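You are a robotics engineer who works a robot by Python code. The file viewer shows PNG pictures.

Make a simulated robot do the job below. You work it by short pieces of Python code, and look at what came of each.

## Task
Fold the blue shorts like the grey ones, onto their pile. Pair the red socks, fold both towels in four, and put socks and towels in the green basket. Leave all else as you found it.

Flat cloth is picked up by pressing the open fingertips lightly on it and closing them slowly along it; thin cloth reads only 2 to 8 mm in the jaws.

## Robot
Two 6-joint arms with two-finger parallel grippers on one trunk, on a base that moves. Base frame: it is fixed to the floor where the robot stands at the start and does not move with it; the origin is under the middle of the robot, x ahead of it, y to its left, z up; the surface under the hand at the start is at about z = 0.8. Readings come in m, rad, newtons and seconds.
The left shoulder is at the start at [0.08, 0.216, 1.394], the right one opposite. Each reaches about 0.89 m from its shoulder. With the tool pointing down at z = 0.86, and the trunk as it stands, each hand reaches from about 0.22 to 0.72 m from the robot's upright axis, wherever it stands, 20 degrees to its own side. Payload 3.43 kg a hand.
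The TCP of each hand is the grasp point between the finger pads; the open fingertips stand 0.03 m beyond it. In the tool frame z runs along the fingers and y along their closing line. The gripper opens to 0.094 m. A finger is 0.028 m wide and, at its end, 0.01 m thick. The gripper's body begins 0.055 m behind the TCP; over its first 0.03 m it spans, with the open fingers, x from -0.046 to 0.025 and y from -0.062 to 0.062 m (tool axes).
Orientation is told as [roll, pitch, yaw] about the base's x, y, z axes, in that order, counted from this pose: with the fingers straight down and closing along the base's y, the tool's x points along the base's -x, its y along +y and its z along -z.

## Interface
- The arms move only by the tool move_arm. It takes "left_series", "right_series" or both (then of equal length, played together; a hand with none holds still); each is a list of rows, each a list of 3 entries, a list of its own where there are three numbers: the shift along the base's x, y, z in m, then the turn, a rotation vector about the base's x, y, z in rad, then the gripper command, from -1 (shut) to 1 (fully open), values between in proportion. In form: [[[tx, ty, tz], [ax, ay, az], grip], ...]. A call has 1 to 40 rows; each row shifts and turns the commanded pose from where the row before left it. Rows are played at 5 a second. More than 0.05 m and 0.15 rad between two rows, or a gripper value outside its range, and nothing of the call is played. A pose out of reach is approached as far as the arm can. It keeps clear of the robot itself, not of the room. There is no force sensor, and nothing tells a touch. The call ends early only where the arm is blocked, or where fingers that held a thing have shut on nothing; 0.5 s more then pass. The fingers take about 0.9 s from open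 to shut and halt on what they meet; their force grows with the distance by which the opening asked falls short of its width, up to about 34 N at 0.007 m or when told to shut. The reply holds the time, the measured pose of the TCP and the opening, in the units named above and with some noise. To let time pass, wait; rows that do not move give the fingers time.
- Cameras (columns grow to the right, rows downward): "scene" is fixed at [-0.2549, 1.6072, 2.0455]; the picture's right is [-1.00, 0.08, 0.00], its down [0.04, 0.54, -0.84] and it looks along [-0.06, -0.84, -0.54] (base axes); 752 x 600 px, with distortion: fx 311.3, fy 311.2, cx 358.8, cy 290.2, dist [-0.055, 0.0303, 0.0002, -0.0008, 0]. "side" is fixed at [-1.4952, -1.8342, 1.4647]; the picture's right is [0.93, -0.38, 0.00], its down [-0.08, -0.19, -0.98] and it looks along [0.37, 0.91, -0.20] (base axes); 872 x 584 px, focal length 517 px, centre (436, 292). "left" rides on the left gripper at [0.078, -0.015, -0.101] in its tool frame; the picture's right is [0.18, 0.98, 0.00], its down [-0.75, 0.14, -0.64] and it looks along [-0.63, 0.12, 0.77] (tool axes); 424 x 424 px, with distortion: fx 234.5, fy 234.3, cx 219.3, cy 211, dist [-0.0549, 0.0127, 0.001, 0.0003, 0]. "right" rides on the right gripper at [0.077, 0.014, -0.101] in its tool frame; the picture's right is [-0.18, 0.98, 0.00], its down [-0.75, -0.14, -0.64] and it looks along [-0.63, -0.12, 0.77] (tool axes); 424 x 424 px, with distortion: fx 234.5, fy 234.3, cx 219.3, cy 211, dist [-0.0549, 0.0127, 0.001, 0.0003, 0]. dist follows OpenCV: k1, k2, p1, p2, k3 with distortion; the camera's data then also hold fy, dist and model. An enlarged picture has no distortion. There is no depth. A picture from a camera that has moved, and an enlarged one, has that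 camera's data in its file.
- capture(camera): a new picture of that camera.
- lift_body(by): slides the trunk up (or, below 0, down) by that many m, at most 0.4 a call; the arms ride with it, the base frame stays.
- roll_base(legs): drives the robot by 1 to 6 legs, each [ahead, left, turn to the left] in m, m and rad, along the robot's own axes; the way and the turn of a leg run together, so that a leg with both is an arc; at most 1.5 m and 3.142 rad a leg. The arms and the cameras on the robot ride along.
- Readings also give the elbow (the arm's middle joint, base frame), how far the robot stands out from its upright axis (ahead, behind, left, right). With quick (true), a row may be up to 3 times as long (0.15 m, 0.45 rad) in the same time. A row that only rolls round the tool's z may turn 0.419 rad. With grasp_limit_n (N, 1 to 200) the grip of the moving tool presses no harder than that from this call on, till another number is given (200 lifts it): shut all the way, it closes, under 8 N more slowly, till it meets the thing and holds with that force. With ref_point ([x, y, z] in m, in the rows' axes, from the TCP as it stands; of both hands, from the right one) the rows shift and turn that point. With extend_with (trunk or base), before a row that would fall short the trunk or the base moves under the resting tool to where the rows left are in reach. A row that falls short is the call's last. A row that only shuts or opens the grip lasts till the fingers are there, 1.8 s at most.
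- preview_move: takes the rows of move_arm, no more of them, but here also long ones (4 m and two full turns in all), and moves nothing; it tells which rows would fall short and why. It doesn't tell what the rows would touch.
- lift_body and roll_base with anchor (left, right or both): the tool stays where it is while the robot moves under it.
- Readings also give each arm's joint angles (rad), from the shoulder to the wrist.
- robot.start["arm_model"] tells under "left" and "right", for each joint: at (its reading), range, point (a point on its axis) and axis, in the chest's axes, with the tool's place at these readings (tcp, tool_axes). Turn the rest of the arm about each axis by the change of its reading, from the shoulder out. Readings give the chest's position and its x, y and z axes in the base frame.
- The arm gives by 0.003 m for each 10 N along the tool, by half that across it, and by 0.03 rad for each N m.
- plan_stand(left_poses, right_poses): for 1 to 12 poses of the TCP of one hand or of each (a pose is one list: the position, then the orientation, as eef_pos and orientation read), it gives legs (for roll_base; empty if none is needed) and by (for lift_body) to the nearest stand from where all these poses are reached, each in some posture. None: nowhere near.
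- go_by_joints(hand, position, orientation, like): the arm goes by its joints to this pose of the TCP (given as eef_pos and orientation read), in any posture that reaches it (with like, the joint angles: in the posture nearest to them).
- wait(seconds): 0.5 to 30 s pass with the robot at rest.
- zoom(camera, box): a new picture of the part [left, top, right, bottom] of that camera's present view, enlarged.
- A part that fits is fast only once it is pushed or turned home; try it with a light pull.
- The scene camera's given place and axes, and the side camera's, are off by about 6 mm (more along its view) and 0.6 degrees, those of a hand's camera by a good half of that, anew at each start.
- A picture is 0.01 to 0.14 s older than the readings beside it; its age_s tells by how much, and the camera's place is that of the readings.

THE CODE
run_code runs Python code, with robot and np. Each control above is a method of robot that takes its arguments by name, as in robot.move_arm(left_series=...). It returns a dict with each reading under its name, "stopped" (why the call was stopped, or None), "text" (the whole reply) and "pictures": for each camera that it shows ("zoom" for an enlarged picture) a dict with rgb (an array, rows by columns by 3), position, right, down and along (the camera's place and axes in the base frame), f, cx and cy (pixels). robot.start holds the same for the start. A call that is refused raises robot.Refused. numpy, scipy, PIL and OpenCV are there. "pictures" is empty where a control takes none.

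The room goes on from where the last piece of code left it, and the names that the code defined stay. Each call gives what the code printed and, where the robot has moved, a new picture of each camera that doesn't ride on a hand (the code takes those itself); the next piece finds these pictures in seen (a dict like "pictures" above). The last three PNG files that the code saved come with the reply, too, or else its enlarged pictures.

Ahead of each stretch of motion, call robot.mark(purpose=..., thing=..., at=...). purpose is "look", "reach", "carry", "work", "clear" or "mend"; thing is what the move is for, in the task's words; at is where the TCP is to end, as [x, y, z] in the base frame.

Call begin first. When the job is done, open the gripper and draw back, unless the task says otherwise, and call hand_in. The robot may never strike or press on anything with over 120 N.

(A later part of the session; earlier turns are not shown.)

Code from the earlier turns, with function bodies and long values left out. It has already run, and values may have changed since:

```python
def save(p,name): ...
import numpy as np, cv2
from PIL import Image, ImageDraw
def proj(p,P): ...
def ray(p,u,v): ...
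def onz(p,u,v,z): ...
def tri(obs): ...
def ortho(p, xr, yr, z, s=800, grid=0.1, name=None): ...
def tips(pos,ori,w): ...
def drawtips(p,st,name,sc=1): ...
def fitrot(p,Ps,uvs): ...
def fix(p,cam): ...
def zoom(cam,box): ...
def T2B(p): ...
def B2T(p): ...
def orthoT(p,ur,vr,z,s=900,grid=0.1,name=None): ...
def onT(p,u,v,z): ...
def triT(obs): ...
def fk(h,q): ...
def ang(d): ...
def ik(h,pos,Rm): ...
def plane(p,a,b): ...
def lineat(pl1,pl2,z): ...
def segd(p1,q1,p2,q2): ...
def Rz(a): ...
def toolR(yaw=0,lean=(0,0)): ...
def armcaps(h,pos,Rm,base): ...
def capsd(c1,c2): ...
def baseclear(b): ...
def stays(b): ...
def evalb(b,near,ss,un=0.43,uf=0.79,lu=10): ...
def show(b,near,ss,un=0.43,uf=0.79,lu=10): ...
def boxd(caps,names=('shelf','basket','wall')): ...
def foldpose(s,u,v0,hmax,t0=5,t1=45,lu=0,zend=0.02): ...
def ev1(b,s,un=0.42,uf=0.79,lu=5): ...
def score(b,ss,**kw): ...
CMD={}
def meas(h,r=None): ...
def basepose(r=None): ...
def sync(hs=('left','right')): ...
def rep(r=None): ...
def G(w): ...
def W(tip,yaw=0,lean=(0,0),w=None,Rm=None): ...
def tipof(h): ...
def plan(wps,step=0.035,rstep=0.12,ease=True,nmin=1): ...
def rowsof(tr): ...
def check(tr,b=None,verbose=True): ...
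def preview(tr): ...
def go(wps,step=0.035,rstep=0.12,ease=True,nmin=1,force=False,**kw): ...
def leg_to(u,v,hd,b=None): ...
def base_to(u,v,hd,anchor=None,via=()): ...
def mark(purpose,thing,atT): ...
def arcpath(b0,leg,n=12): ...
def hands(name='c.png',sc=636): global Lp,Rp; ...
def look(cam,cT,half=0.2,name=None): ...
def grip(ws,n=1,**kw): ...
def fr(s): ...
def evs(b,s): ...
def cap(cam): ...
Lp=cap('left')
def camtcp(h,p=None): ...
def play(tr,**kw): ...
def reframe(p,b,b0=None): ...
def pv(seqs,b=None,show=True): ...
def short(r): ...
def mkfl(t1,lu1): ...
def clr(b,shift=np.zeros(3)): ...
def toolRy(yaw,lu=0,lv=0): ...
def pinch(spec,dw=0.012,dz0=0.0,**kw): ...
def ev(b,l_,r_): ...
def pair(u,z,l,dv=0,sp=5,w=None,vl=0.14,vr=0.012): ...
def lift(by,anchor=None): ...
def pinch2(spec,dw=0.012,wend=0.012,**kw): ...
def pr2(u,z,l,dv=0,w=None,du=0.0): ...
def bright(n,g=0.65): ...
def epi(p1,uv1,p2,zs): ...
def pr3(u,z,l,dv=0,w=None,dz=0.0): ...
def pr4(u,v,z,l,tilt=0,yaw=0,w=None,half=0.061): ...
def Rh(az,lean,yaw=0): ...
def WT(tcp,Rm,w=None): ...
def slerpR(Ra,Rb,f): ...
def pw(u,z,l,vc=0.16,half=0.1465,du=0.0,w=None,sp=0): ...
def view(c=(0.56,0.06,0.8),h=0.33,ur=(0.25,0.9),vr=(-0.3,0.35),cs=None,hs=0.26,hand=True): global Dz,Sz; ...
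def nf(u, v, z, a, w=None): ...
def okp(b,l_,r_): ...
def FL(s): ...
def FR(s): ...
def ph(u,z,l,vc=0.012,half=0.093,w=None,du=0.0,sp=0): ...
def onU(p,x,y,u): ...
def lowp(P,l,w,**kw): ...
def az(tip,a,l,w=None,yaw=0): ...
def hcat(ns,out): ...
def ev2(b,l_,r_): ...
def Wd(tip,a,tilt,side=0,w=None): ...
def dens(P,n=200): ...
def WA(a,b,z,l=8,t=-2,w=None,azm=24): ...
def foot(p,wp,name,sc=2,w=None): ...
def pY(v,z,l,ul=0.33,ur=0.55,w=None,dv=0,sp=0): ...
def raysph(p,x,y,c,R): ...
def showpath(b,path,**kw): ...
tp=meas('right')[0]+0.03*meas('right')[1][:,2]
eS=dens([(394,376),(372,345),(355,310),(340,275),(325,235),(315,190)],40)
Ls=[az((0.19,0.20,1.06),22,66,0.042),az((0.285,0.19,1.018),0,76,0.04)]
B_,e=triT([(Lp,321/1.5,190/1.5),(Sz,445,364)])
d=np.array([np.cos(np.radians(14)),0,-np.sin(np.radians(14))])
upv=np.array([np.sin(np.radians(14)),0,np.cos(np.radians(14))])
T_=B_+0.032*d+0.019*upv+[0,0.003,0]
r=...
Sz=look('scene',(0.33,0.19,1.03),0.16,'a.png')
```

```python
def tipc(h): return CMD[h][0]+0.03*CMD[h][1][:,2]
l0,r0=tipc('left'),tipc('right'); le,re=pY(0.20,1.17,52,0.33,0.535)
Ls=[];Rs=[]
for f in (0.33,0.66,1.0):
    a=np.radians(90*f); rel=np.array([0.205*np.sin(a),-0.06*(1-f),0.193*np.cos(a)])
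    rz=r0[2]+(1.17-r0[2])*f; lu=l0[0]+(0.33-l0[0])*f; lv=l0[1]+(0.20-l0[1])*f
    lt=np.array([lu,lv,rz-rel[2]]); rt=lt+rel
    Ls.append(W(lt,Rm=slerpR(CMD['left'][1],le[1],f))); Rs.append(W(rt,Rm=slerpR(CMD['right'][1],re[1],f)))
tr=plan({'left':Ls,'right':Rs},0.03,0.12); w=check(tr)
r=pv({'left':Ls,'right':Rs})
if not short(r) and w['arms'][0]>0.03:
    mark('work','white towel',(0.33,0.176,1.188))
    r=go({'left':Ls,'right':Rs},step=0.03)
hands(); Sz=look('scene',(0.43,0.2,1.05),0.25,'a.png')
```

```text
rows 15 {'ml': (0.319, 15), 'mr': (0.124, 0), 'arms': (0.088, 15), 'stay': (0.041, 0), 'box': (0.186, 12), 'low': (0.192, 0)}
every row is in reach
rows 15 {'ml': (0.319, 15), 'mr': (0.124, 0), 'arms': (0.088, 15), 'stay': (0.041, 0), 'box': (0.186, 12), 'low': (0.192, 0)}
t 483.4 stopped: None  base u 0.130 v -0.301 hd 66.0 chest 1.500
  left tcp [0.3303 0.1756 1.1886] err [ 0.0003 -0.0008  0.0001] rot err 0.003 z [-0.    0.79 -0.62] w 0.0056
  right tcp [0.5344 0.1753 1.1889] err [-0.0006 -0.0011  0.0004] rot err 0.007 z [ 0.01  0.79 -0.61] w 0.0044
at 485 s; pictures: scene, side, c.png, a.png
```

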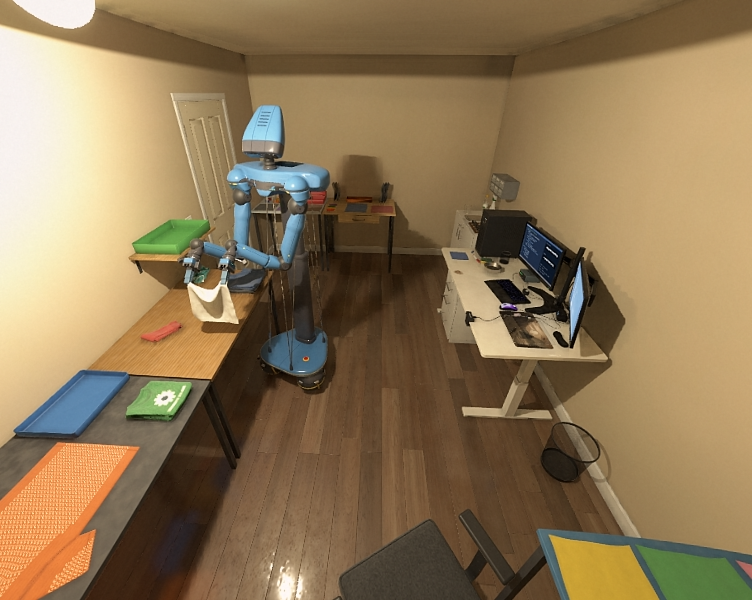

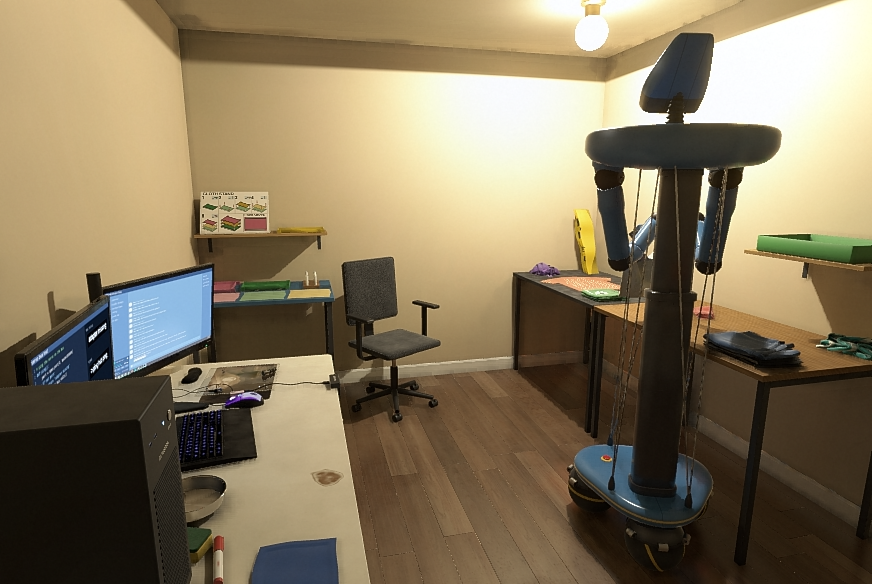

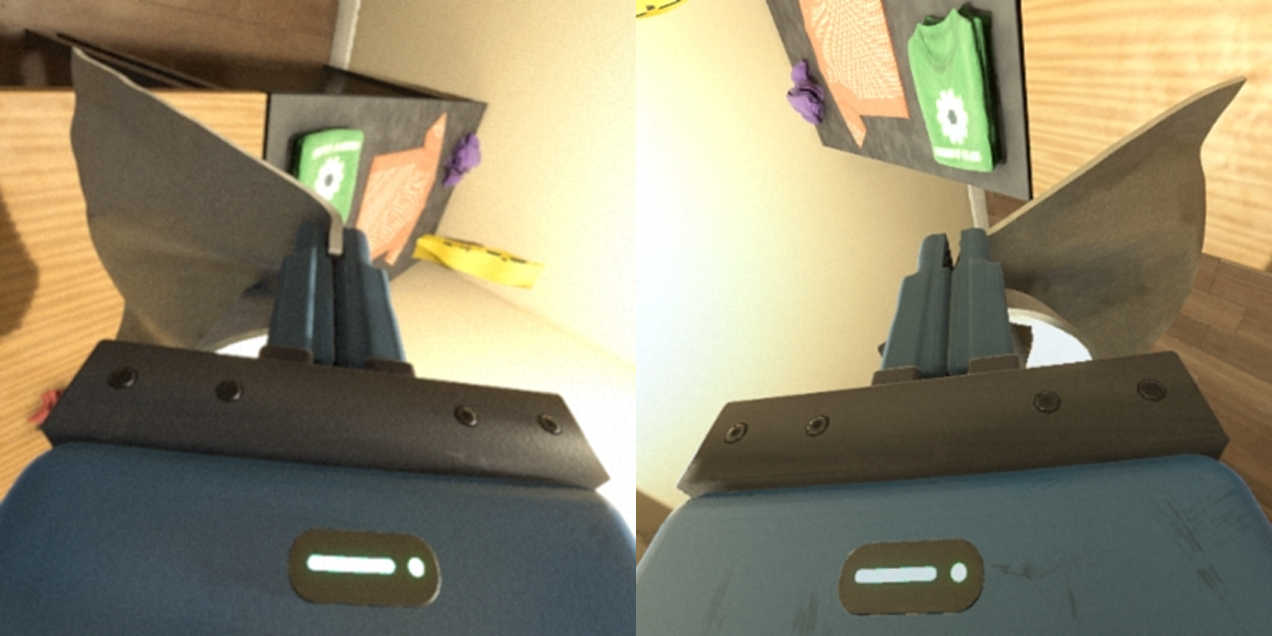

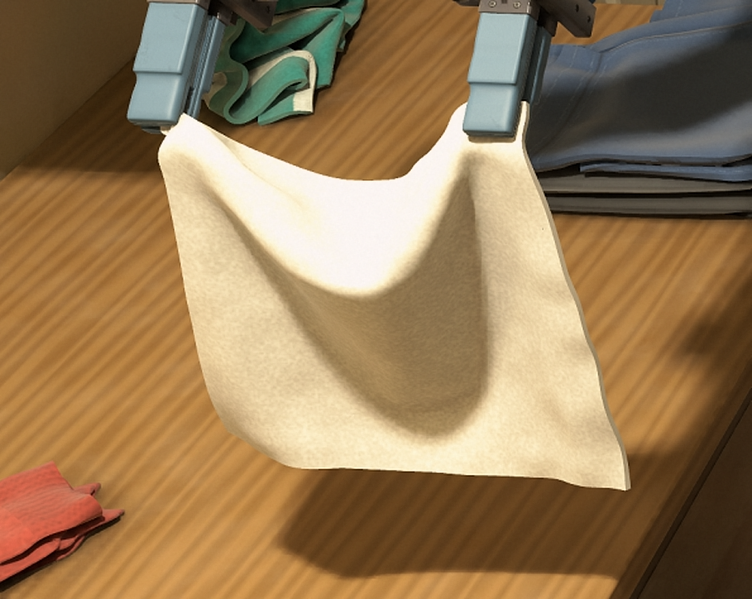

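```python
C_,e=triT([(Lp,75/1.5,47/1.5),(Sz,629,489)]); print('C',C_,e,np.linalg.norm(C_-tipc('left')))
for q in [(228,430),(215,400),(290,467)]:
    D_,e=triT([(Rp,(1245-636)/1.5,78/1.5),(Sz,*q)]); print('D',D_,e,np.linalg.norm(D_-C_),np.linalg.norm(D_-tipc('right')),proj(Sz,T2B(D_)))
look('scene',tipc('right'),0.06,'a.png'); bright('a.png',1.5); look('side',tipc('right'),0.1,'b.png')
```

```text
C [0.2917 0.218  0.9208] [0.001 0.001] 0.2527330906809494
D [0.561  0.1895 0.9343] [0.0029 0.0029] 0.271053285768145 0.23733072660603324 [232.9235 428.9937]
D [0.5654 0.1835 0.9542] [0.0041 0.0041] 0.27781396633528727 0.21856913454433685 [222.0866 398.4763]
D [0.5437 0.1922 0.9019] [0.0114 0.0114] 0.25400802600332806 0.26837736293278697 [270.8878 472.1947]
at 485 s; pictures: a.png, b.png
```

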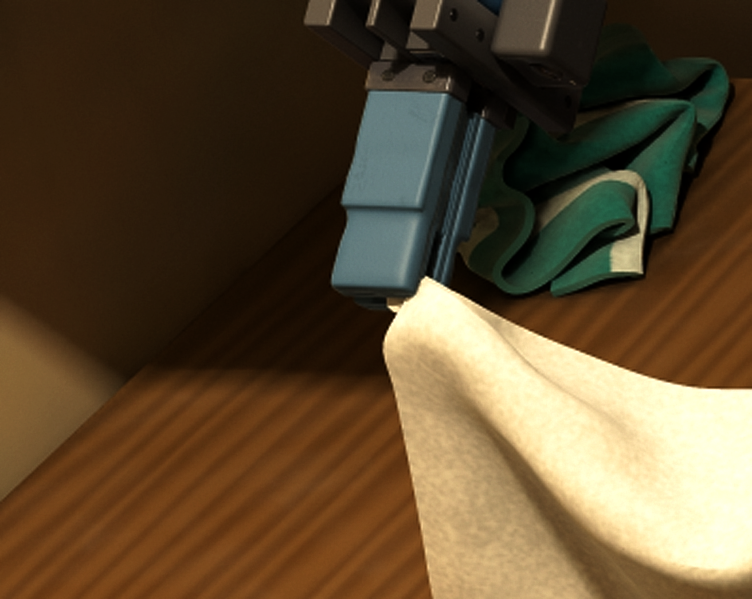

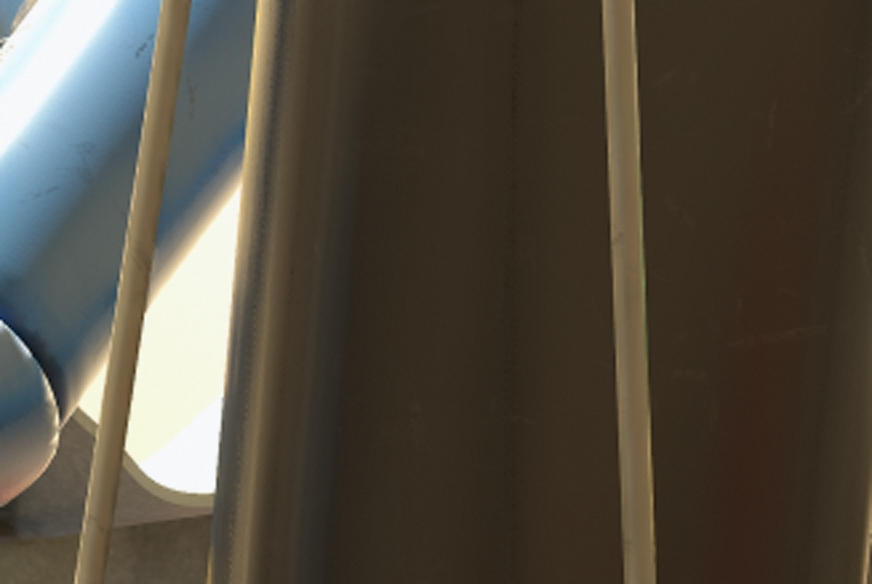

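```python
def pY2(v,z,l,ul=0.33,sep=0.252,w=None,dv=0.0,dz=0.0,sp=0):
    l_,_=pY(v,z,l,ul,ul+sep,w,0,sp); _,r_=pY(v,z+dz,l,ul,ul+sep,w,dv,sp); return l_,r_
b0=basepose()
for ch in (1.5,1.45,1.42,1.39):
    b=b0[:3]+(ch,); print(ch)
    for v,z,l in [(0.19,1.075,48),(0.22,1.035,44),(0.29,0.975,40),(0.355,0.93,38),(0.30,0.915,45),(0.26,0.875,53),(0.235,0.835,58),(0.19,0.85,58)]:
        print('  ',(v,z,l),ev2(b,*pY2(v,z,l)))
```

```text
1.5
   (0.19, 1.075, 48) {'m': (0.45, 0.76), 'arms': 0.113, 'stay': (0.109, 0.083), 'box': (0.374, 0.138), 'low': (0.279, 0.211)}
   (0.22, 1.035, 44) {'m': (0.55, 0.83), 'arms': 0.117, 'stay': (0.116, 0.084), 'box': (0.381, 0.153), 'low': (0.246, 0.221)}
   (0.29, 0.975, 40) {'m': (0.76, 0.57), 'arms': 0.127, 'stay': (0.141, 0.084), 'box': (0.412, 0.185), 'low': (0.194, 0.194)}
   (0.355, 0.93, 38) (0.39, -1)
   (0.3, 0.915, 45) {'m': (0.52, 0.24), 'arms': 0.13, 'stay': (0.143, 0.084), 'box': (0.415, 0.185), 'low': (0.125, 0.124)}
   (0.26, 0.875, 53) {'m': (0.34, 0.19), 'arms': 0.128, 'stay': (0.124, 0.084), 'box': (0.407, 0.181), 'low': (0.069, 0.069)}
   (0.235, 0.835, 58) (0.07, -1)
   (0.19, 0.85, 58) {'m': (0.25, -0.12), 'arms': 0.12, 'stay': (0.099, 0.084), 'box': (0.404, 0.191), 'low': (0.035, 0.034)}
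1.45
   (0.19, 1.075, 48) {'m': (0.34, 0.63), 'arms': 0.117, 'stay': (0.103, 0.083), 'box': (0.374, 0.138), 'low': (0.279, 0.167)}
   (0.22, 1.035, 44) {'m': (0.43, 0.69), 'arms': 0.12, 'stay': (0.112, 0.084), 'box': (0.381, 0.153), 'low': (0.246, 0.177)}
   (0.29, 0.975, 40) {'m': (0.63, 0.78), 'arms': 0.127, 'stay': (0.138, 0.084), 'box': (0.412, 0.185), 'low': (0.194, 0.194)}
   (0.355, 0.93, 38) {'m': (0.62, 0.17), 'arms': 0.134, 'stay': (0.176, 0.084), 'box': (0.449, 0.206), 'low': (0.152, 0.152)}
   (0.3, 0.915, 45) {'m': (0.78, 0.49), 'arms': 0.127, 'stay': (0.135, 0.084), 'box': (0.415, 0.189), 'low': (0.125, 0.124)}
   (0.26, 0.875, 53) {'m': (0.63, 0.49), 'arms': 0.122, 'stay': (0.116, 0.084), 'box': (0.407, 0.19), 'low': (0.069, 0.069)}
   (0.235, 0.835, 58) {'m': (0.39, 0.06), 'arms': 0.122, 'stay': (0.108, 0.084), 'box': (0.418, 0.207), 'low': (0.02, 0.019)}
   (0.19, 0.85, 58) {'m': (0.57, 0.18), 'arms': 0.112, 'stay': (0.098, 0.083), 'box': (0.404, 0.197), 'low': (0.035, 0.034)}
1.42
   (0.19, 1.075, 48) {'m': (0.28, 0.54), 'arms': 0.12, 'stay': (0.1, 0.084), 'box': (0.374, 0.138), 'low': (0.279, 0.143)}
   (0.22, 1.035, 44) {'m': (0.36, 0.61), 'arms': 0.122, 'stay': (0.111, 0.084), 'box': (0.381, 0.152), 'low': (0.246, 0.154)}
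   (0.29, 0.975, 40) {'m': (0.56, 0.81), 'arms': 0.127, 'stay': (0.138, 0.084), 'box': (0.412, 0.186), 'low': (0.194, 0.194)}
   (0.355, 0.93, 38) {'m': (0.75, 0.29), 'arms': 0.133, 'stay': (0.174, 0.084), 'box': (0.449, 0.206), 'low': (0.152, 0.152)}
   (0.3, 0.915, 45) {'m': (0.79, 0.63), 'arms': 0.126, 'stay': (0.133, 0.084), 'box': (0.415, 0.192), 'low': (0.125, 0.124)}
   (0.26, 0.875, 53) {'m': (0.8, 0.6), 'arms': 0.12, 'stay': (0.114, 0.084), 'box': (0.407, 0.195), 'low': (0.069, 0.069)}
   (0.235, 0.835, 58) {'m': (0.57, 0.26), 'arms': 0.119, 'stay': (0.105, 0.084), 'box': (0.418, 0.213), 'low': (0.02, 0.019)}
   (0.19, 0.85, 58) {'m': (0.75, 0.32), 'arms': 0.108, 'stay': (0.096, 0.083), 'box': (0.404, 0.198), 'low': (0.035, 0.034)}
1.39
   (0.19, 1.075, 48) {'m': (0.21, 0.46), 'arms': 0.124, 'stay': (0.099, 0.084), 'box': (0.374, 0.138), 'low': (0.279, 0.122)}
   (0.22, 1.035, 44) {'m': (0.29, 0.53), 'arms': 0.124, 'stay': (0.11, 0.084), 'box': (0.381, 0.152), 'low': (0.246, 0.133)}
   (0.29, 0.975, 40) {'m': (0.48, 0.72), 'arms': 0.128, 'stay': (0.138, 0.084), 'box': (0.412, 0.187), 'low': (0.194, 0.175)}
   (0.355, 0.93, 38) {'m': (0.67, 0.4), 'arms': 0.132, 'stay': (0.173, 0.084), 'box': (0.449, 0.208), 'low': (0.152, 0.152)}
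   (0.3, 0.915, 45) {'m': (0.71, 0.76), 'arms': 0.126, 'stay': (0.131, 0.084), 'box': (0.415, 0.196), 'low': (0.125, 0.124)}
   (0.26, 0.875, 53) {'m': (0.82, 0.68), 'arms': 0.119, 'stay': (0.111, 0.084), 'box': (0.407, 0.199), 'low': (0.069, 0.069)}
   (0.235, 0.835, 58) {'m': (0.75, 0.4), 'arms': 0.116, 'stay': (0.104, 0.083), 'box': (0.418, 0.219), 'low': (0.02, 0.019)}
   (0.19, 0.85, 58) {'m': (0.77, 0.43), 'arms': 0.106, 'stay': (0.095, 0.082), 'box': (0.404, 0.198), 'low': (0.035, 0.034)}
at 485 s; pictures: none, as the robot has not moved
```

```python
mark('work','white towel',(0.33,0.335,0.955))
lift(-0.08)
P=[pY2(0.198,1.078,49,sep=0.245,dz=-0.008),pY2(0.225,1.035,44,dz=-0.008,sep=0.25),pY2(0.295,0.975,40,dz=-0.006),pY2(0.36,0.932,38,dz=-0.004)]
seqs={'left':[p[0] for p in P],'right':[p[1] for p in P]}
r=pv(seqs)
if not short(r): r=go(seqs,step=[0.014,0.02,0.025,0.025])
view(c=(0.45,0.28,0.83),h=0.26,ur=(0.25,0.7),vr=(0.1,0.5),cs=(0.45,0.28,0.85),hs=0.26); save(Sz,'b.png')
```

```text
t 486.6 stopped: None  base u 0.131 v -0.301 hd 66.0 chest 1.420
  left tcp [0.3301 0.176  1.1089] err [0. 0. 0.] rot err 0.000 z [-0.    0.79 -0.62] w 0.0056
  right tcp [0.5343 0.176  1.1096] err [0. 0. 0.] rot err 0.000 z [ 0.01  0.79 -0.61] w 0.0044
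every row is in reach
rows 14 {'ml': (0.297, 4), 'mr': (0.252, 14), 'arms': (0.086, 0), 'stay': (0.083, 0), 'box': (0.144, 4), 'low': (0.15, 14)}
t 490.7 stopped: None  base u 0.130 v -0.301 hd 66.0 chest 1.420
  left tcp [0.3298 0.3408 0.9554] err [-0.0002 -0.0007 -0.0002] rot err 0.007 z [ 0.    0.62 -0.78] w 0.0028
  right tcp [0.582  0.3402 0.9514] err [-0.     -0.0013 -0.0002] rot err 0.005 z [-0.    0.62 -0.79] w 0.0040
at 491 s; pictures: scene, side, a.png, c.png, b.png
```

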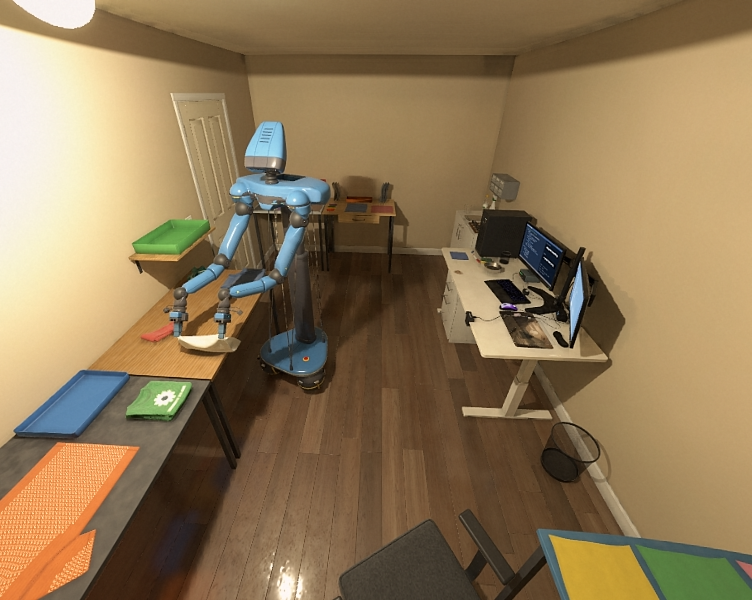

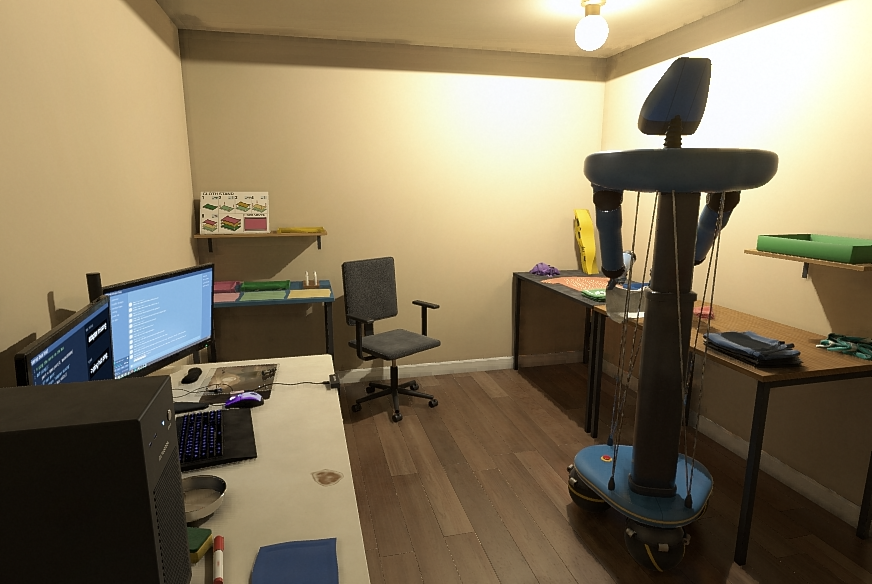

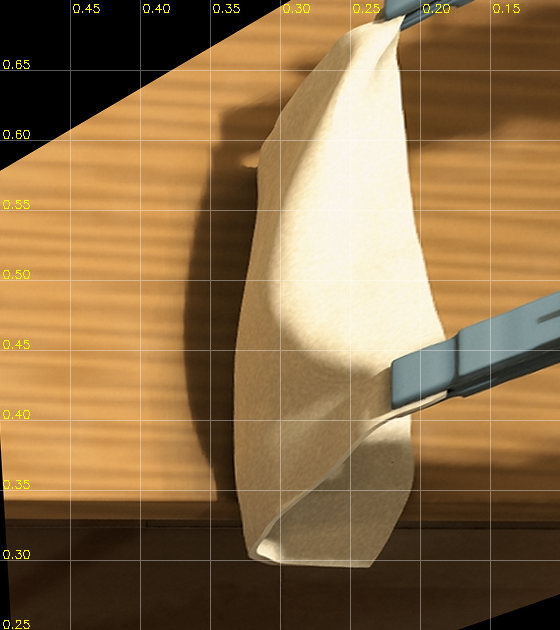

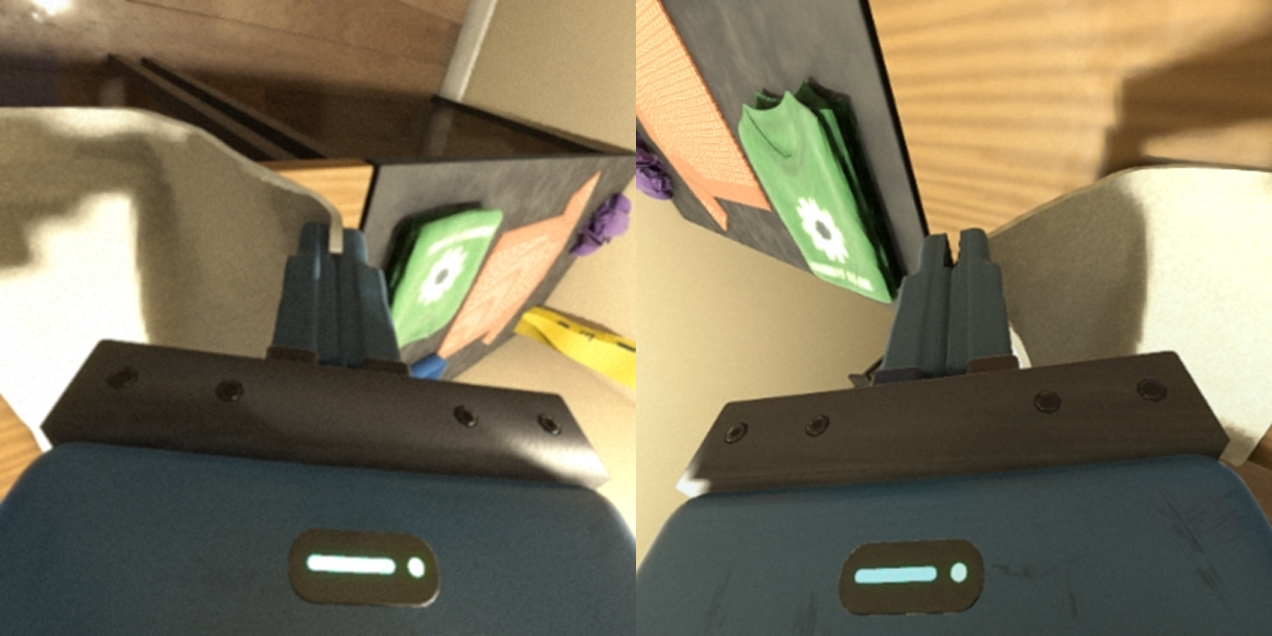

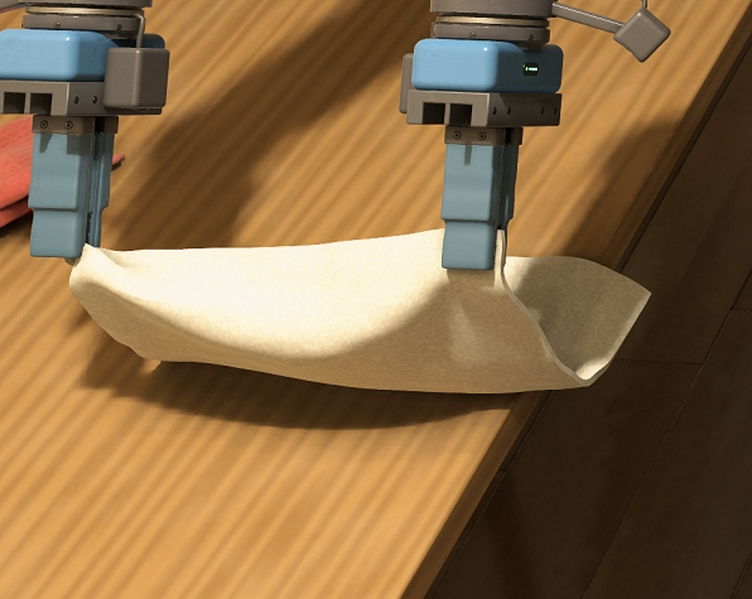

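```python
for q in [(1180,167),(1272,171),(1240,465),(1272,427)]: print('R',q,onT(Rp,(q[0]-636)/1.5,q[1]/1.5,0.803))
for q in [(0,107),(60,107),(0,385),(45,450)]: print('L',q,onT(Lp,q[0]/1.5,q[1]/1.5,0.803))
for q in [(510,257),(570,258),(610,270),(650,293),(590,385)]: print('S',q,onT(Sz,*q,0.803),onT(Sz,*q,0.785))
Dz=look('side',(0.40,0.25,0.83),0.22,'a.png'); bright('a.png',0.7)
```

```text
R (1180, 167) [0.5817 0.3022 0.803 ]
R (1272, 171) [0.5825 0.2619 0.803 ]
R (1240, 465) [0.3429 0.2106 0.803 ]
R (1272, 427) [0.4037 0.2078 0.803 ]
L (0, 107) [0.3027 0.2673 0.803 ]
L (60, 107) [0.3021 0.2903 0.803 ]
L (0, 385) [0.4679 0.2149 0.803 ]
L (45, 450) [0.5539 0.216  0.803 ]
S (510, 257) [0.4012 0.2081 0.803 ] [0.4138 0.1886 0.785 ]
S (570, 258) [0.3612 0.2067 0.803 ] [0.3732 0.1872 0.785 ]
S (610, 270) [0.3302 0.2167 0.803 ] [0.3417 0.1973 0.785 ]
S (650, 293) [0.2956 0.2369 0.803 ] [0.3067 0.2178 0.785 ]
S (590, 385) [0.3015 0.3221 0.803 ] [0.3126 0.3042 0.785 ]
at 491 s; pictures: a.png
```

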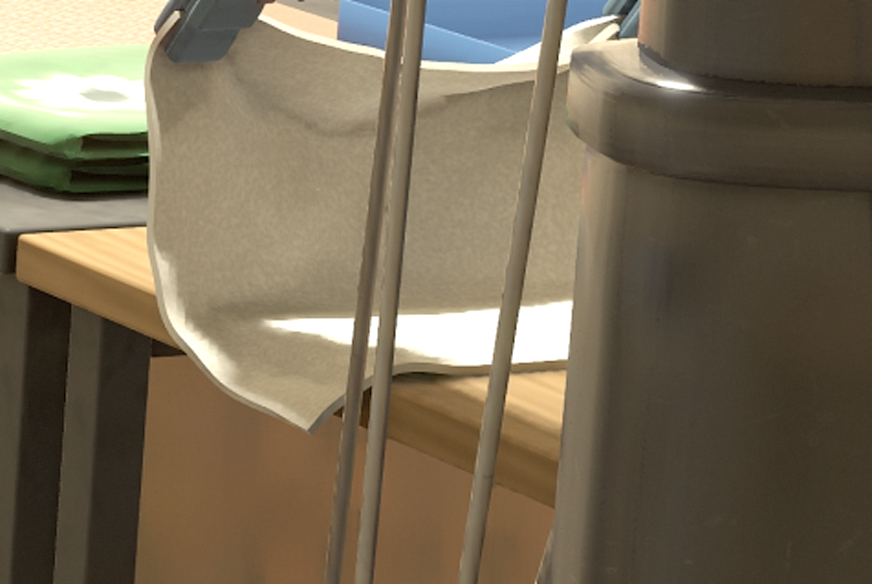

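```python
P=[pY2(0.305,0.917,45,0.326,0.253,dz=-0.003),pY2(0.262,0.875,53,0.323,0.254,dz=-0.002),pY2(0.238,0.830,58,0.322,0.254,dv=-0.002)]
seqs={'left':[p[0] for p in P],'right':[p[1] for p in P]}
r=pv(seqs)
mark('work','white towel',(0.322,0.213,0.846))
if not short(r): r=go(seqs,step=0.02)
view(c=(0.45,0.28,0.83),h=0.22,ur=(0.25,0.7),vr=(0.1,0.5),cs=(0.42,0.28,0.83),hs=0.22); 
Image.fromarray(np.hstack([Sz['rgb'][:584],np.array(Image.open('b.png').convert('RGB'))])).save('b.png')
```

```text
every row is in reach
rows 10 {'ml': (0.57, 10), 'mr': (0.251, 0), 'arms': (0.123, 9), 'stay': (0.084, 10), 'box': (0.194, 5), 'low': (0.014, 10)}
t 493.4 stopped: None  base u 0.130 v -0.301 hd 66.0 chest 1.420
  left tcp [0.3216 0.2115 0.8454] err [-0.0004 -0.001  -0.0005] rot err 0.005 z [-0.    0.85 -0.53] w 0.0028
  right tcp [0.5763 0.2099 0.8448] err [ 0.0003 -0.0006 -0.0011] rot err 0.006 z [-0.    0.85 -0.53] w 0.0040
at 493 s; pictures: scene, side, a.png, c.png, b.png
```

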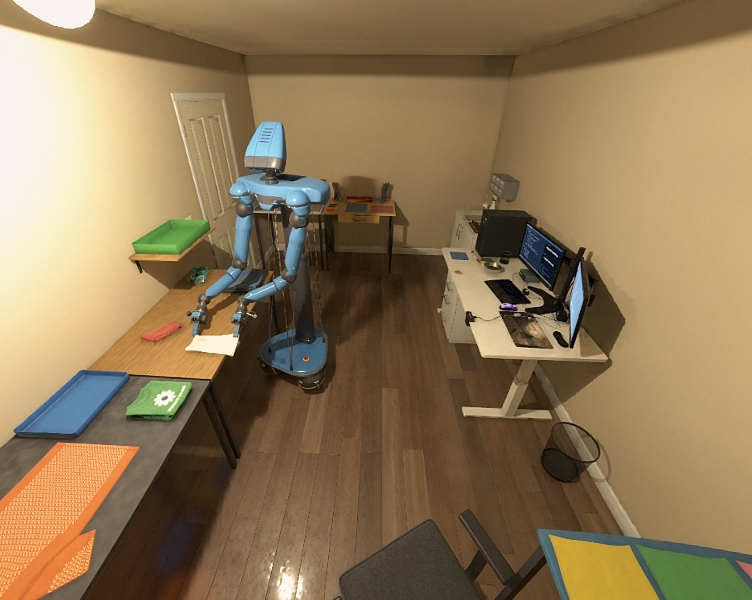

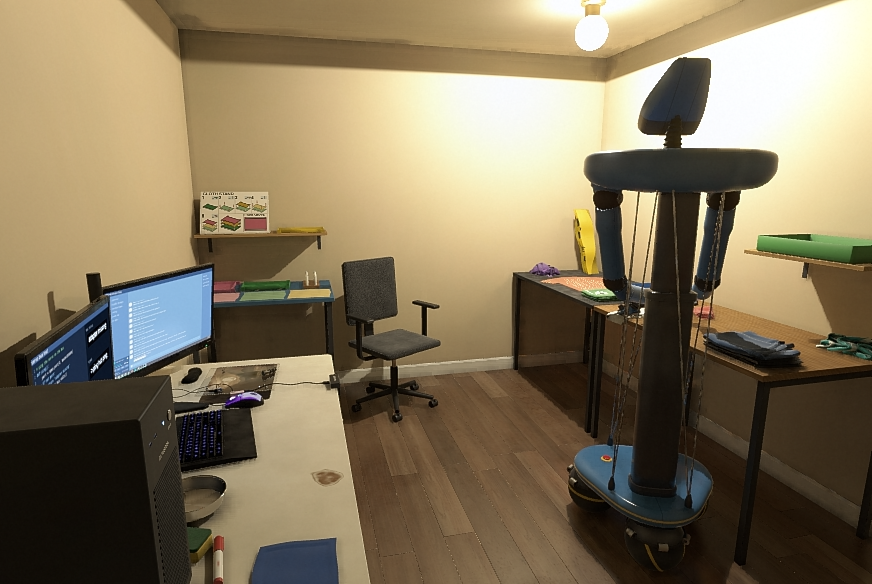

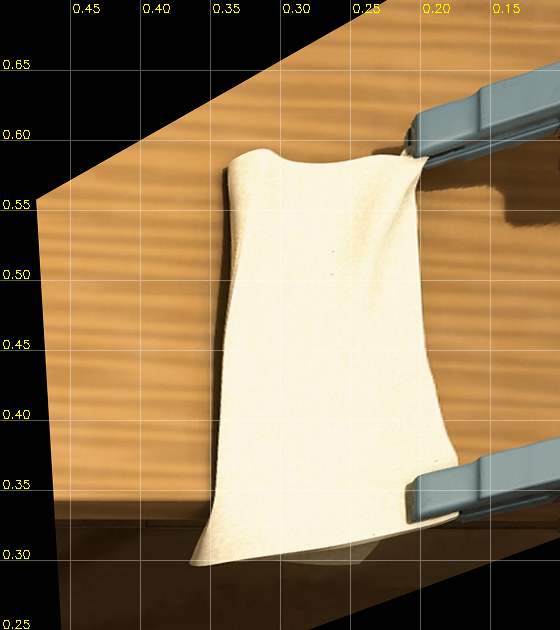

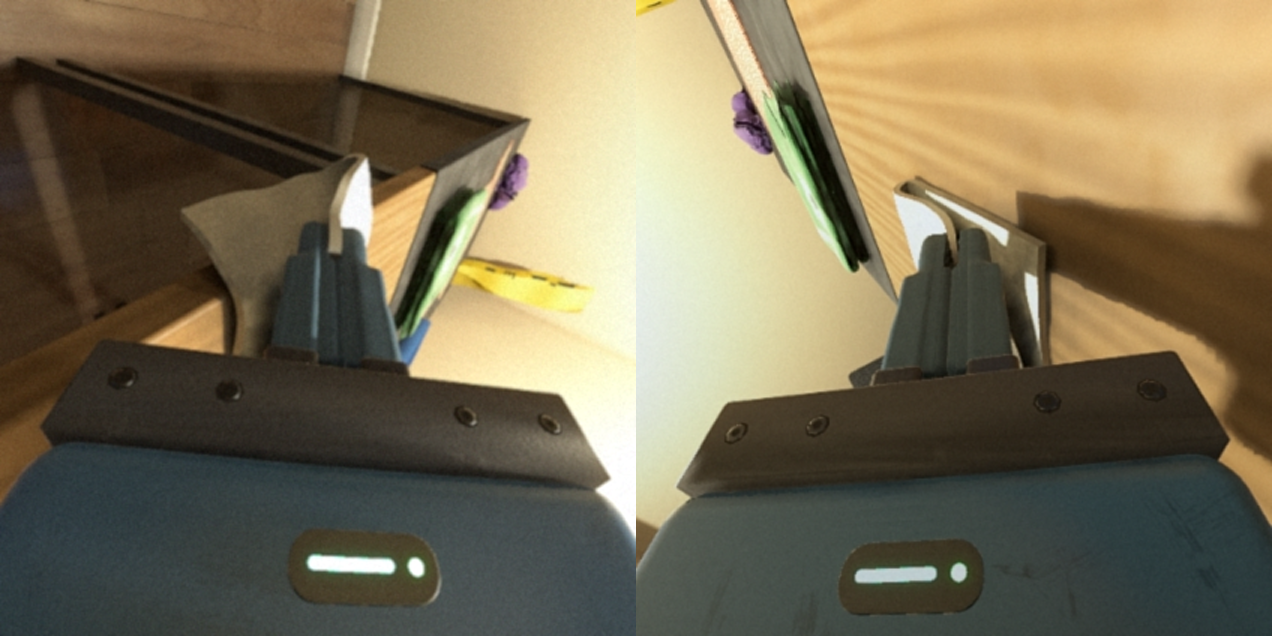

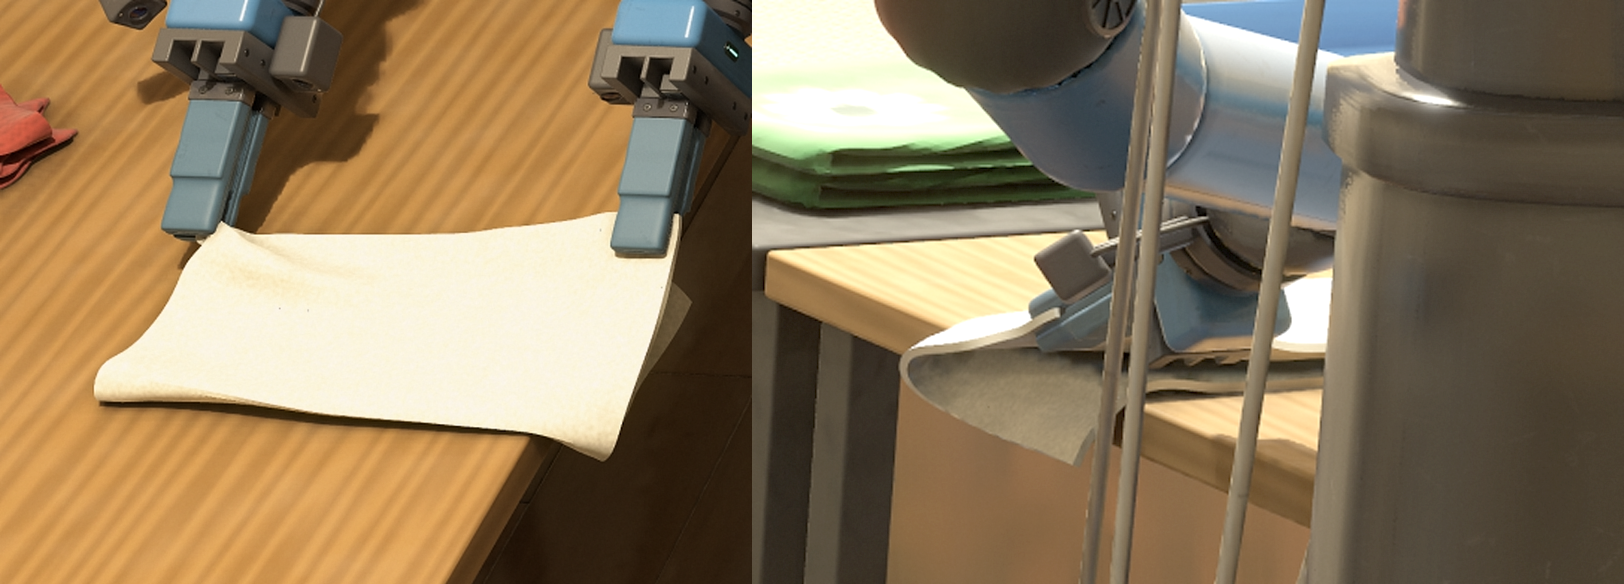

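```python
print('D',onT(Rp,(1046-636)/1.5,243/1.5,0.803),'fold',onT(Rp,(915-636)/1.5,180/1.5,0.803))
def low1(P,v,l,w,yaw=-90,a=0):
    h=max(w,0.008)/2; al=np.radians(l)
    return az((P[0]+h*np.cos(al)*np.cos(np.radians(a)),v+h*np.cos(al)*np.sin(np.radians(a)),P[1]+h*np.sin(al)),a,l,w,yaw)
b0=basepose()
for yaw in (-90,90):
  for a in (0,10):
    for P,l in [((0.27,0.768),68),((0.329,0.772),68),((0.338,0.811),68),((0.40,1.07),40),((0.5,0.95),25)]:
        wp=low1(P,0.275,l,0.06,yaw,a); Rb=Rz(b0[2]); s=ik('left',Rb.T@(wp[0]-[b0[0],b0[1],b0[3]]),Rb.T@wp[1])
        print(yaw,a,P,None if s is None else (s['q'].round(2),round(s['marg'],2),round(s['D'],3)))
wp=CMD['left']; print(ik('left',Rb.T@(wp[0]-[b0[0],b0[1],b0[3]]),Rb.T@wp[1])['q'])
```

```text
D [0.5836 0.2079 0.803 ] fold [0.5861 0.3249 0.803 ]
-90 0 (0.27, 0.768) None
-90 0 (0.329, 0.772) None
-90 0 (0.338, 0.811) (array([ 0.04,  0.42,  0.68, -1.37,  1.08, -2.8 ]), 0.2, 0.666)
-90 0 (0.4, 1.07) (array([-0.22,  0.57,  1.55, -0.55,  1.65,  2.33]), 0.36, 0.538)
-90 0 (0.5, 0.95) (array([-0.42,  0.89,  0.66, -0.3 ,  1.23,  2.36]), 0.62, 0.668)
-90 10 (0.27, 0.768) (array([ 0.16,  0.31,  0.7 , -1.44,  1.01, -2.7 ]), 0.3, 0.665)
-90 10 (0.329, 0.772) (array([ 0.02,  0.39,  0.58, -1.54,  0.89, -2.66]), 0.34, 0.673)
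-90 10 (0.338, 0.811) (array([ 0.  ,  0.28,  0.9 , -1.38,  0.9 , -2.94]), 0.06, 0.645)
-90 10 (0.4, 1.07) (array([-0.25,  0.53,  1.63, -0.44,  1.59,  2.16]), 0.41, 0.522)
-90 10 (0.5, 0.95) (array([-0.44,  0.85,  0.74, -0.23,  1.22,  2.15]), 0.71, 0.661)
90 0 (0.27, 0.768) None
90 0 (0.329, 0.772) None
90 0 (0.338, 0.811) (array([ 0.04,  0.42,  0.68, -1.37,  1.08,  0.34]), 0.65, 0.666)
90 0 (0.4, 1.07) (array([-0.22,  0.57,  1.55, -0.55,  1.65, -0.81]), 0.36, 0.538)
90 0 (0.5, 0.95) (array([-0.42,  0.89,  0.66, -0.3 ,  1.23, -0.78]), 0.62, 0.668)
90 10 (0.27, 0.768) (array([ 0.16,  0.31,  0.7 , -1.44,  1.01,  0.44]), 0.66, 0.665)
90 10 (0.329, 0.772) (array([ 0.02,  0.39,  0.58, -1.54,  0.89,  0.48]), 0.55, 0.673)
90 10 (0.338, 0.811) (array([ 0.  ,  0.28,  0.9 , -1.38,  0.9 ,  0.2 ]), 0.87, 0.645)
90 10 (0.4, 1.07) (array([-0.25,  0.53,  1.63, -0.44,  1.59, -0.98]), 0.41, 0.522)
90 10 (0.5, 0.95) (array([-0.44,  0.85,  0.74, -0.23,  1.22, -0.99]), 0.71, 0.661)
[-0.685   0.1773  1.1411  1.0665  1.0452  0.0223]
at 493 s; pictures: none, as the robot has not moved
```

```python
p1=pY2(0.236,0.830,58,0.322,0.254,w=0.024,dv=-0.002); p2=pY2(0.19,0.832,58,0.318,0.258,w=0.026)
Ls=[p1[0],p2[0],W((0.27,0.185,0.85),Rm=slerpR(p2[0][1],Rh(5,68,90),0.45),w=0.045),az((0.245,0.27,0.845),5,68,0.06,90)]
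Rs=[p1[1],p2[1],W((0.575,0.15,0.90),Rm=slerpR(p2[1][1],Rh(66,35,45),0.4),w=0.035),az((0.56,0.05,1.04),66,38,0.045,45)]
tr=plan({'left':Ls,'right':Rs},[0.02,0.02,0.04,0.04]); w=check(tr)
r=pv({'left':Ls,'right':Rs})
```

```text
rows 26 {'ml': (0.45, 26), 'mr': (0.224, 26), 'arms': (0.117, 4), 'stay': (0.037, 21), 'box': (0.154, 26), 'low': (0.014, 0)}
every row is in reach
at 493 s; pictures: scene, side
```

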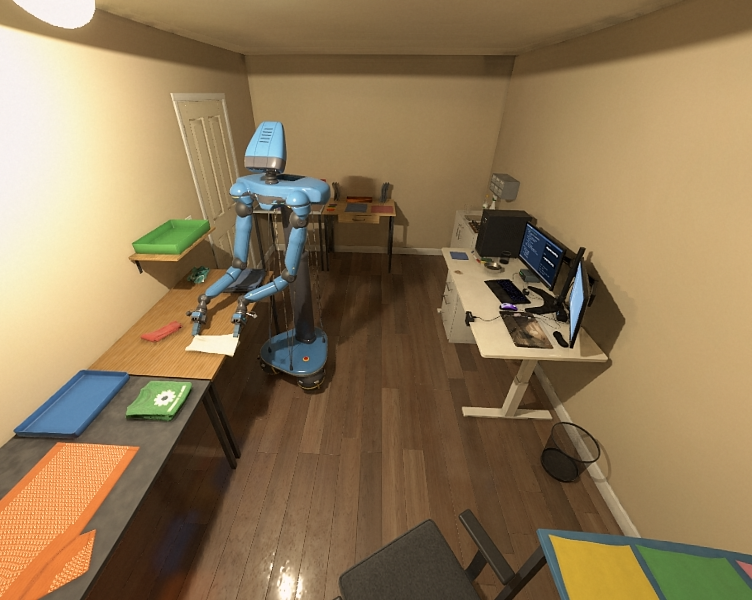

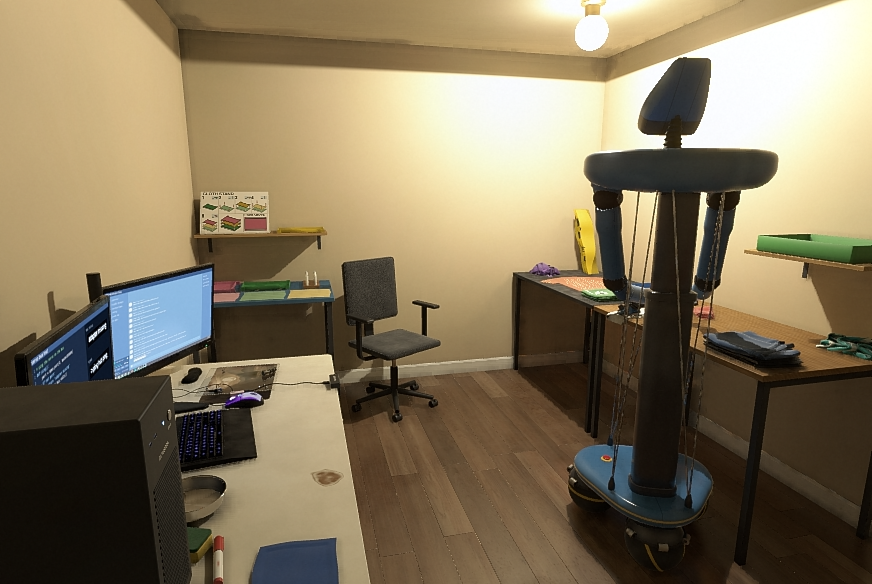

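```python
mark('clear','white towel',(0.318,0.165,0.848))
r=grip({'left':0.024,'right':0.024})
mark('reach','white towel',(0.217,0.267,0.80))
r=go({'left':Ls[1:],'right':Rs[1:]},step=[0.02,0.04,0.04],rstep=0.14)
if not r['stopped']: lift(-0.05)
view(c=(0.43,0.28,0.83),h=0.22,ur=(0.25,0.7),vr=(0.1,0.5),cs=(0.38,0.28,0.82),hs=0.2); 
Image.fromarray(np.hstack([Sz['rgb'][:584],np.array(Image.open('b.png').convert('RGB'))])).save('b.png')
```

```text
t 494.1 stopped: None  base u 0.130 v -0.301 hd 66.0 chest 1.420
  left tcp [0.3218 0.2119 0.8457] err [-0.0002 -0.0007 -0.0002] rot err 0.005 z [-0.    0.85 -0.53] w 0.0240
  right tcp [0.5763 0.2102 0.8457] err [ 0.0003 -0.0003 -0.0002] rot err 0.008 z [-0.    0.84 -0.54] w 0.0240
rows 22 {'ml': (0.449, 22), 'mr': (0.225, 22), 'arms': (0.117, 3), 'stay': (0.037, 18), 'box': (0.154, 22), 'low': (0.014, 0)}
t 499.3 stopped: None  base u 0.130 v -0.301 hd 66.0 chest 1.420
  left tcp [0.2169 0.2671 0.8563] err [-0.0004 -0.0004  0.0001] rot err 0.005 z [ 0.92  0.08 -0.38] w 0.0608
  right tcp [0.5528 0.0322 1.0633] err [ 0.0003 -0.0009 -0.0003] rot err 0.007 z [ 0.25  0.57 -0.78] w 0.0460
t 500.5 stopped: None  base u 0.130 v -0.301 hd 66.0 chest 1.370
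  left tcp [0.217  0.2671 0.8066] err [0. 0. 0.] rot err 0.000 z [ 0.92  0.08 -0.38] w 0.0608
  right tcp [0.5528 0.0328 1.0137] err [0. 0. 0.] rot err 0.000 z [ 0.25  0.57 -0.78] w 0.0460
at 501 s; pictures: scene, side, a.png, c.png, b.png
```

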